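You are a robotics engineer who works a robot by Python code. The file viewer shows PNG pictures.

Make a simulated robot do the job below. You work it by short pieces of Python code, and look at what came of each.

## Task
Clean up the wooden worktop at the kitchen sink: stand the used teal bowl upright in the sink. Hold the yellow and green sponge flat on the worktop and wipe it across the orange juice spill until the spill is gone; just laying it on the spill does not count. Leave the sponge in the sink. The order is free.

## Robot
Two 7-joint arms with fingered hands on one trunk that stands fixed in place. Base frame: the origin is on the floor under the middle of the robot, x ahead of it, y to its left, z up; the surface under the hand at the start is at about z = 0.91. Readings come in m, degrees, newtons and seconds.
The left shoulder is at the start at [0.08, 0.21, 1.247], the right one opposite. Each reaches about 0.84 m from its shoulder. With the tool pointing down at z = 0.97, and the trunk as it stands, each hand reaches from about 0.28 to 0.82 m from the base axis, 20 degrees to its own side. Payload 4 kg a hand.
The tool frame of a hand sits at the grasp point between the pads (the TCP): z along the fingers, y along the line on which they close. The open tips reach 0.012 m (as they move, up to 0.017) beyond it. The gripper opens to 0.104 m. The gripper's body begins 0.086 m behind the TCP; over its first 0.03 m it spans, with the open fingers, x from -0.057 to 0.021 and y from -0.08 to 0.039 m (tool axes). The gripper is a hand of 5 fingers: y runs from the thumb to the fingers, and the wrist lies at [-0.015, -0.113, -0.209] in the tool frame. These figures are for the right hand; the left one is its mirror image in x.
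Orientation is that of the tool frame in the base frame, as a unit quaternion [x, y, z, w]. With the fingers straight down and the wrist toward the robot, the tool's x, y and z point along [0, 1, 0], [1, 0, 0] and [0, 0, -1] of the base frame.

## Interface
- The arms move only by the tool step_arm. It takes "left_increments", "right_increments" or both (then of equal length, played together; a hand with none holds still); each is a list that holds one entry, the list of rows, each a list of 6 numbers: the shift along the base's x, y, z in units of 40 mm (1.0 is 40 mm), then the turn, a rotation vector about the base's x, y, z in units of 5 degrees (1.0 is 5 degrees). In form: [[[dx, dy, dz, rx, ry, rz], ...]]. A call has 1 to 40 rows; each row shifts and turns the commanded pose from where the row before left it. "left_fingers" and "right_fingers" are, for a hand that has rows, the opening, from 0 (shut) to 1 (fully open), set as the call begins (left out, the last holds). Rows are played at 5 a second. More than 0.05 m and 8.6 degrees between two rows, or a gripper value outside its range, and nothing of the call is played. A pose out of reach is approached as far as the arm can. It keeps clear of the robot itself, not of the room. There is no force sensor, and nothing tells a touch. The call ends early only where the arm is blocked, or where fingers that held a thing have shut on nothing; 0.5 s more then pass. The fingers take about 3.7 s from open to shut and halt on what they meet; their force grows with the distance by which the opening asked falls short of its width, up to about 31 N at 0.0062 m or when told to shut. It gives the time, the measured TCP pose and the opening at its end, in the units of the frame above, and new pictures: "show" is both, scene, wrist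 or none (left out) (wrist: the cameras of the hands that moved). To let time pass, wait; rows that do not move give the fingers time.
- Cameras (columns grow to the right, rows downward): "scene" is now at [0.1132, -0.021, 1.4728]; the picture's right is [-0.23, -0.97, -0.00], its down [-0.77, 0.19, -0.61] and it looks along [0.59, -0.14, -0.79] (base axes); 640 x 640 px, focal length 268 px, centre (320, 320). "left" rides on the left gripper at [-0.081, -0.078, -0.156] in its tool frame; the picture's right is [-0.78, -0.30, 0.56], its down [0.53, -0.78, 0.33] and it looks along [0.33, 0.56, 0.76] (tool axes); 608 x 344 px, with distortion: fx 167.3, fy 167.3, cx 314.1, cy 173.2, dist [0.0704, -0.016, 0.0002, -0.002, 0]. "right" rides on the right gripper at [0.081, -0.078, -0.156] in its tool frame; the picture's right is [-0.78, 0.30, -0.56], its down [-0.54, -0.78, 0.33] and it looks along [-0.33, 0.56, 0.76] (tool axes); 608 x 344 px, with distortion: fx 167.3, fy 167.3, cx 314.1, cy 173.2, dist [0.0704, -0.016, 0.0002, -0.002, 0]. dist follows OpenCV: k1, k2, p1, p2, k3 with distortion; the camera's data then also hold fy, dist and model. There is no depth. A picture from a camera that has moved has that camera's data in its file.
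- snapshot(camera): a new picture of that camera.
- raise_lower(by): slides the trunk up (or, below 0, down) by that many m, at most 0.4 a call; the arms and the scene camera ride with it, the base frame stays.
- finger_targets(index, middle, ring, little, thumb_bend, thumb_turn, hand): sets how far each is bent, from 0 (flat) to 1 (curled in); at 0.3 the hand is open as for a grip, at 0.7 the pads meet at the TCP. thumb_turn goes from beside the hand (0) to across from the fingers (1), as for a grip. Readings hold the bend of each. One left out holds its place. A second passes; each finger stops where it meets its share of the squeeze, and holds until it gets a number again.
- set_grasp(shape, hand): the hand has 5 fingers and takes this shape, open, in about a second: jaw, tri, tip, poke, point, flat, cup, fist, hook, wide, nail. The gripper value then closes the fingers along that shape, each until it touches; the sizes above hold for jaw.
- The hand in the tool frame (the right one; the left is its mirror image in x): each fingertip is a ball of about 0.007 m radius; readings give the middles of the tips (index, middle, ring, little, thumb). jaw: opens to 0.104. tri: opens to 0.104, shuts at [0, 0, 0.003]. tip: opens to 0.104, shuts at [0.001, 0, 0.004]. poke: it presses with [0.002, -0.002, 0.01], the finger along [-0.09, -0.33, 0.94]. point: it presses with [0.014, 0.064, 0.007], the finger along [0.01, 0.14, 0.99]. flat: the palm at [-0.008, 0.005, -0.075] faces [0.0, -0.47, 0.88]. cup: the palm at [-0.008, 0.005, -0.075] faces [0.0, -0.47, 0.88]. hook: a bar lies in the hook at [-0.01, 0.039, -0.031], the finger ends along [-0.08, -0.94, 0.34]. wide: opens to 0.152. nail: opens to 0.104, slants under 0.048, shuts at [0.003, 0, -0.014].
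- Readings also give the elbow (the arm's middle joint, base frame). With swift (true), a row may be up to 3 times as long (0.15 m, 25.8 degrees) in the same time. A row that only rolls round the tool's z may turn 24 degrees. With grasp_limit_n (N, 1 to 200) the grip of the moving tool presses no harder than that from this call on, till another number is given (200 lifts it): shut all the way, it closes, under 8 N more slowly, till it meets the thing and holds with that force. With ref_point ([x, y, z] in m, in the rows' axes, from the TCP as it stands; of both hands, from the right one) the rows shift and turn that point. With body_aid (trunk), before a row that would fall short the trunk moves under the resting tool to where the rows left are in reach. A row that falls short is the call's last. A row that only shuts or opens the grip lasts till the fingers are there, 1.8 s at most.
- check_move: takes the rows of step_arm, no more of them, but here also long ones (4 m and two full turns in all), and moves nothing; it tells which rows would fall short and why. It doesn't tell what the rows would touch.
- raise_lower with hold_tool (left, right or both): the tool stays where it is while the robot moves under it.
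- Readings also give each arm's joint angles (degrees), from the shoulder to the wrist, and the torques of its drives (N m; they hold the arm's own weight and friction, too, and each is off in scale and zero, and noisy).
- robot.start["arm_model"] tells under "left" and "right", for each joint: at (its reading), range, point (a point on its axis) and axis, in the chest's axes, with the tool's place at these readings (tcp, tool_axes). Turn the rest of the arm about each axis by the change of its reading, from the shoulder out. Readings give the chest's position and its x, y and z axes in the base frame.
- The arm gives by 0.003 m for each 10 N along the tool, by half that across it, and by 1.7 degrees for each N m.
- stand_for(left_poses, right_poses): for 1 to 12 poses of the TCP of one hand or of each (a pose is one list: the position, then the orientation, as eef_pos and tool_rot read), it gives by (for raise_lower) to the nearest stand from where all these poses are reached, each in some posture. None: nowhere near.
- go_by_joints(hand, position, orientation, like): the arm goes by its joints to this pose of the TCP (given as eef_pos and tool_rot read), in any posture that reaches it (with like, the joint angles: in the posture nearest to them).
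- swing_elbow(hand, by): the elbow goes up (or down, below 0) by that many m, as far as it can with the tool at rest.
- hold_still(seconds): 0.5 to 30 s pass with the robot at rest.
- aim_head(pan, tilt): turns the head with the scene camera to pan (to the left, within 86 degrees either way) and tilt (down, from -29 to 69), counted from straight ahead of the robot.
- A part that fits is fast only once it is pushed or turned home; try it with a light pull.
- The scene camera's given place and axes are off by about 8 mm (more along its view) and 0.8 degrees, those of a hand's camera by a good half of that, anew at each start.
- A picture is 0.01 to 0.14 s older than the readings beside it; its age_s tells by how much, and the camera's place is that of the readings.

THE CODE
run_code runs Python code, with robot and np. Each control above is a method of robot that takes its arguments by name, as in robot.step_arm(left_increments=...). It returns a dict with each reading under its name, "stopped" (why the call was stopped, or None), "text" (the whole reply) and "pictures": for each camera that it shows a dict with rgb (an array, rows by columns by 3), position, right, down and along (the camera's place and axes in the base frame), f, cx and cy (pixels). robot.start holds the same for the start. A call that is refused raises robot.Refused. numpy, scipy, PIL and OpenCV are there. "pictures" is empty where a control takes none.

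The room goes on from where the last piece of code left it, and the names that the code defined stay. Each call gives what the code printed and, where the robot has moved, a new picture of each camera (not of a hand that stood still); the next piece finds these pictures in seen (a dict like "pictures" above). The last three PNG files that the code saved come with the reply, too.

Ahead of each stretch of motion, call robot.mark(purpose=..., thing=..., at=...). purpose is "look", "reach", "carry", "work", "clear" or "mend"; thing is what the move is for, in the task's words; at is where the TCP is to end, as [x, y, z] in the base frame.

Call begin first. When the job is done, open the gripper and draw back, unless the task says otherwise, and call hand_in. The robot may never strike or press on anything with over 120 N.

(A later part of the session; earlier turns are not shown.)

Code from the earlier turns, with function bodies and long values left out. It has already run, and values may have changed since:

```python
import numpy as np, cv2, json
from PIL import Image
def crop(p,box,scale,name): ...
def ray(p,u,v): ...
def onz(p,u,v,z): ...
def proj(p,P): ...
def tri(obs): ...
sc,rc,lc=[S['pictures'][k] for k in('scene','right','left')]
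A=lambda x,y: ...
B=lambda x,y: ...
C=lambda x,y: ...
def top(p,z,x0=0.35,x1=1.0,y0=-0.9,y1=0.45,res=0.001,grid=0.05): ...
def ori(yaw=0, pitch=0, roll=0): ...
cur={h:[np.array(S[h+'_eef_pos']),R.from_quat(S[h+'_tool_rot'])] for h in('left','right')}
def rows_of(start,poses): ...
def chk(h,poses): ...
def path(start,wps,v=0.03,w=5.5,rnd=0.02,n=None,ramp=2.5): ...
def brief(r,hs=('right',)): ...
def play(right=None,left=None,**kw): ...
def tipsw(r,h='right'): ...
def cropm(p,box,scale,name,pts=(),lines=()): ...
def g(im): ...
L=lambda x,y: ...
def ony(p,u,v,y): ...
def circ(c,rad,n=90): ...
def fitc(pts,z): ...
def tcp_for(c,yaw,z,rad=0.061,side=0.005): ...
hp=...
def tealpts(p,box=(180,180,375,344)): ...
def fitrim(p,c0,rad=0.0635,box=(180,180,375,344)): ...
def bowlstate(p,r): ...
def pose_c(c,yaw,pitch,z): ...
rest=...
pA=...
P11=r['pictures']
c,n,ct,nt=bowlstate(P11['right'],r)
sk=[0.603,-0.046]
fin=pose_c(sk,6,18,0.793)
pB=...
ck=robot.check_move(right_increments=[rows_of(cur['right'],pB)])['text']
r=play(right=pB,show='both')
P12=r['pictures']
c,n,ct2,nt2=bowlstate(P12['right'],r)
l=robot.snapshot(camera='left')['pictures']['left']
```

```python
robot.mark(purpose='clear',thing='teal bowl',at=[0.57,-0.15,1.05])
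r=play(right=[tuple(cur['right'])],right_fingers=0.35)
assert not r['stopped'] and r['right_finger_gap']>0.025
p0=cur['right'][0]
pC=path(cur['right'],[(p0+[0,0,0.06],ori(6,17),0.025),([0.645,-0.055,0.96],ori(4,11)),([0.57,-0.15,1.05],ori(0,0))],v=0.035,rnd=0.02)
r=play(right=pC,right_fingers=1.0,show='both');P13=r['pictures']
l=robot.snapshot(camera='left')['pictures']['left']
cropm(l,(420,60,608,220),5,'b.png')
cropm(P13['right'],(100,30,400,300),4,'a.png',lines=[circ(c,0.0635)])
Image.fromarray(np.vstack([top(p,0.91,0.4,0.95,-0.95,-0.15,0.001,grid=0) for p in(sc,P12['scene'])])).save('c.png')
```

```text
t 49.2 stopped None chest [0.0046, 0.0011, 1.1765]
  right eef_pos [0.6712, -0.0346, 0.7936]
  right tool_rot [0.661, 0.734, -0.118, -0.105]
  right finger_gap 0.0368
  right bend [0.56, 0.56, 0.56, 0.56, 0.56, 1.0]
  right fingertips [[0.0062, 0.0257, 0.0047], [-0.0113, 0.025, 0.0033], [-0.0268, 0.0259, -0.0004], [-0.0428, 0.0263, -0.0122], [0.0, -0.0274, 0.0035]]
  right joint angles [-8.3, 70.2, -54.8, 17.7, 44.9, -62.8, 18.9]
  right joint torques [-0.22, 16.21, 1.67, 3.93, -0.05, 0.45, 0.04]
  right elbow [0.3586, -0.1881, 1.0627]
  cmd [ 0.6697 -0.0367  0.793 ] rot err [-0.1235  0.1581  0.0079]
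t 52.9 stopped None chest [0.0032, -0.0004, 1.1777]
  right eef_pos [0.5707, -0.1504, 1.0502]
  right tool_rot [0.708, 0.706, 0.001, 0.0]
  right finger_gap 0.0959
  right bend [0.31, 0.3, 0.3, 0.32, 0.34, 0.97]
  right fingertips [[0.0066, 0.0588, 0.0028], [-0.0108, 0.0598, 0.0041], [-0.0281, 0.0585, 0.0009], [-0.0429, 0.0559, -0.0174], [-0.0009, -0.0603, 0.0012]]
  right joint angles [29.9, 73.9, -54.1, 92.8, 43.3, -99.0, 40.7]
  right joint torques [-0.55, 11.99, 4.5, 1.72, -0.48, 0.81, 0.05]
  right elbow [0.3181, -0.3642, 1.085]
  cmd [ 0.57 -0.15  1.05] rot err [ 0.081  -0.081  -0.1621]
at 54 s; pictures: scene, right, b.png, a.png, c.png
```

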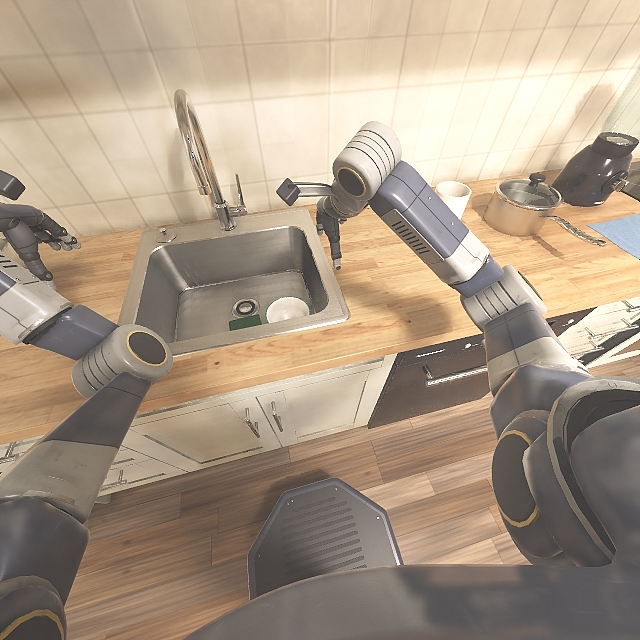

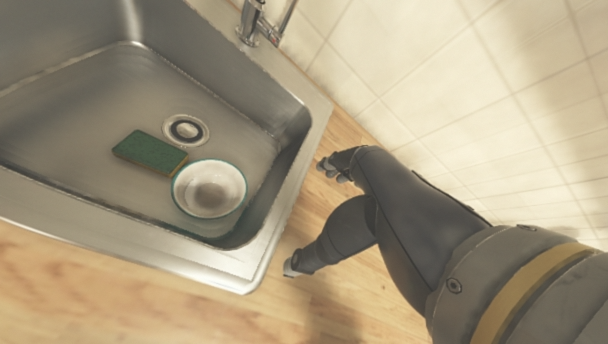

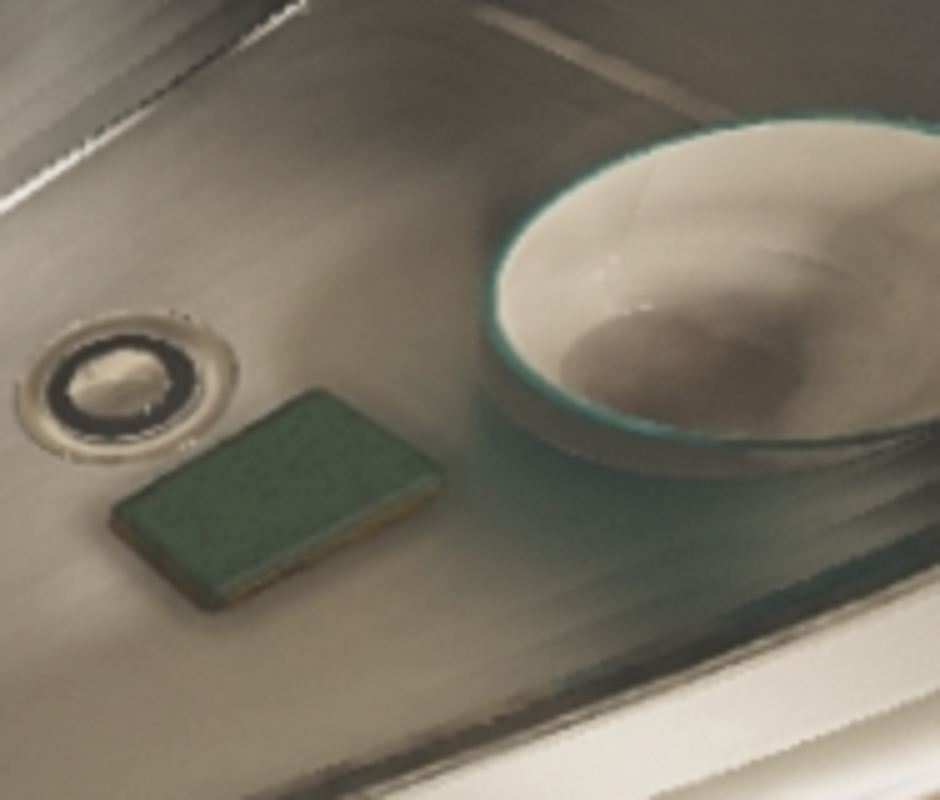

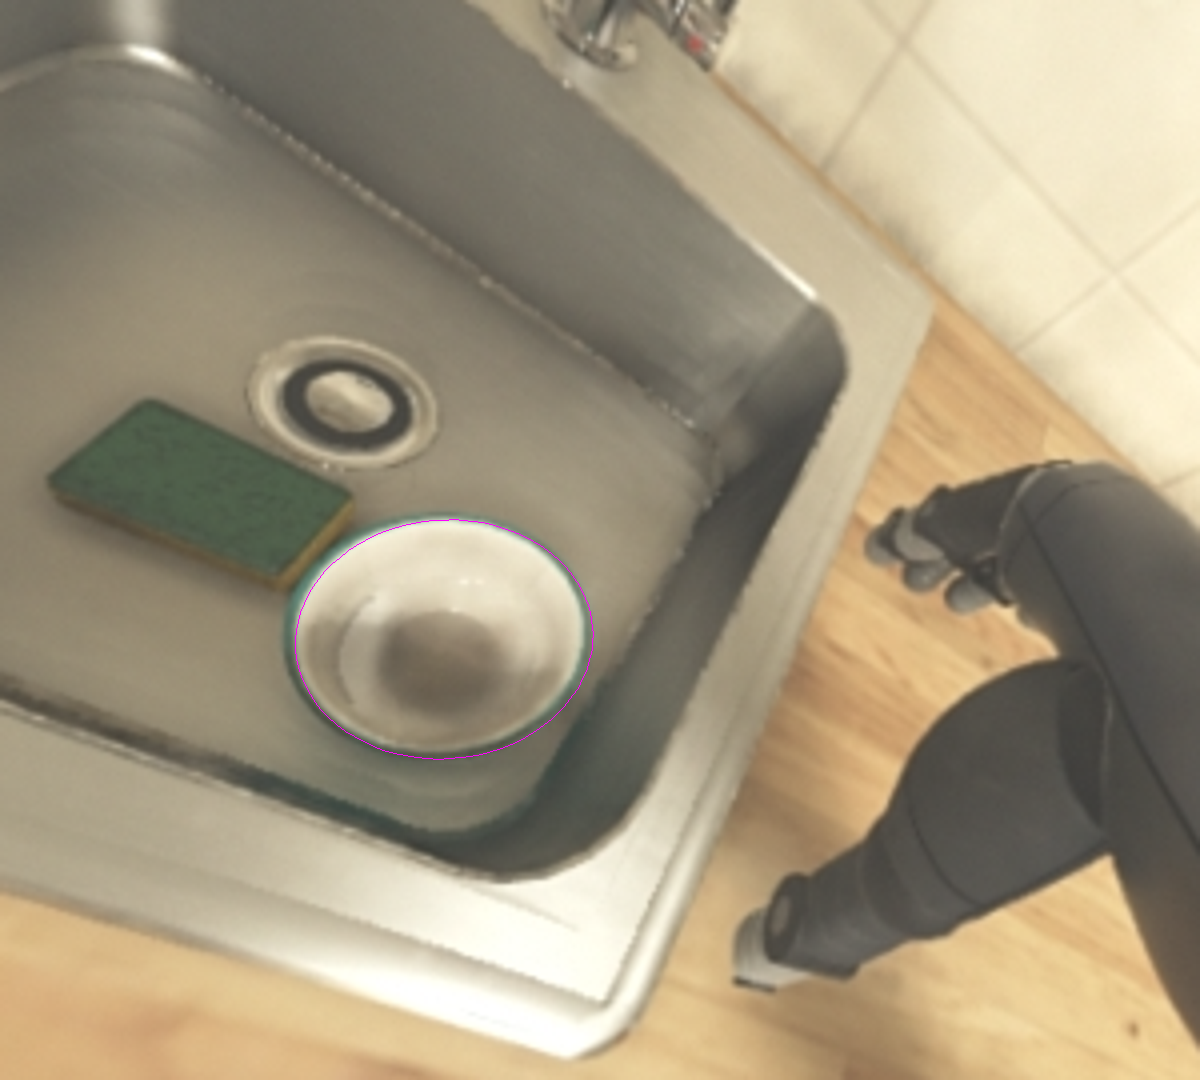

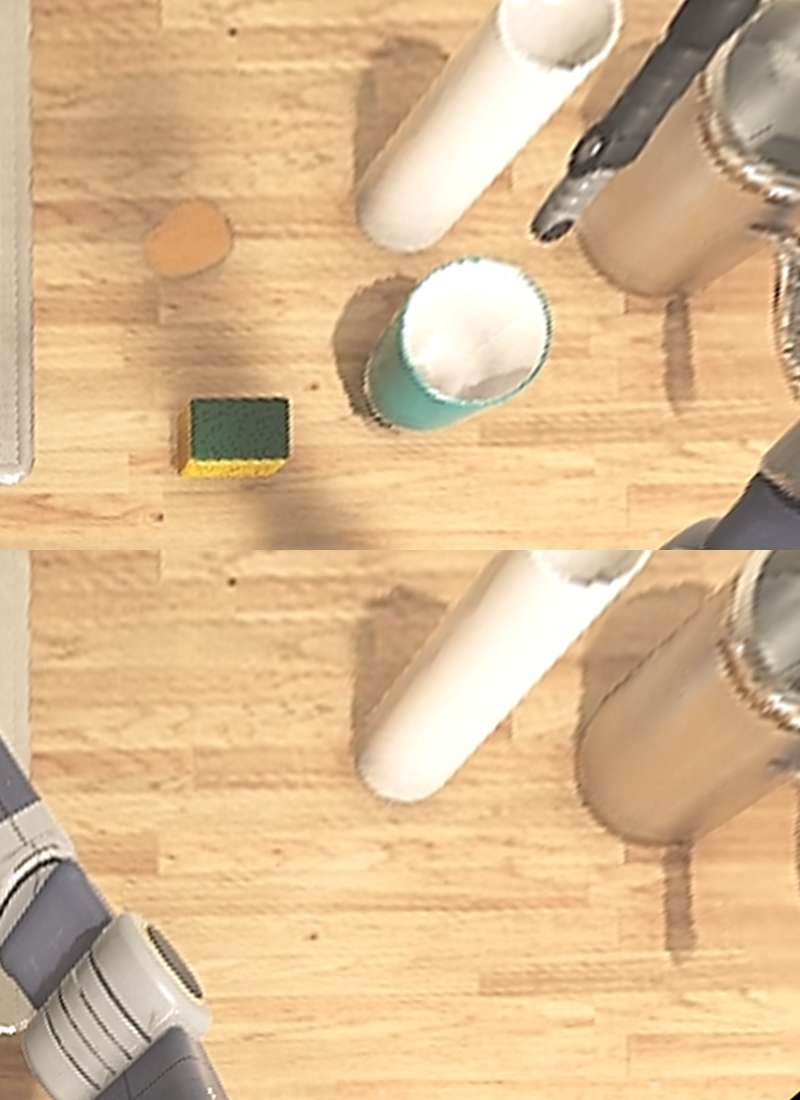

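Request:
hand_in()

```text
Handed in.
```

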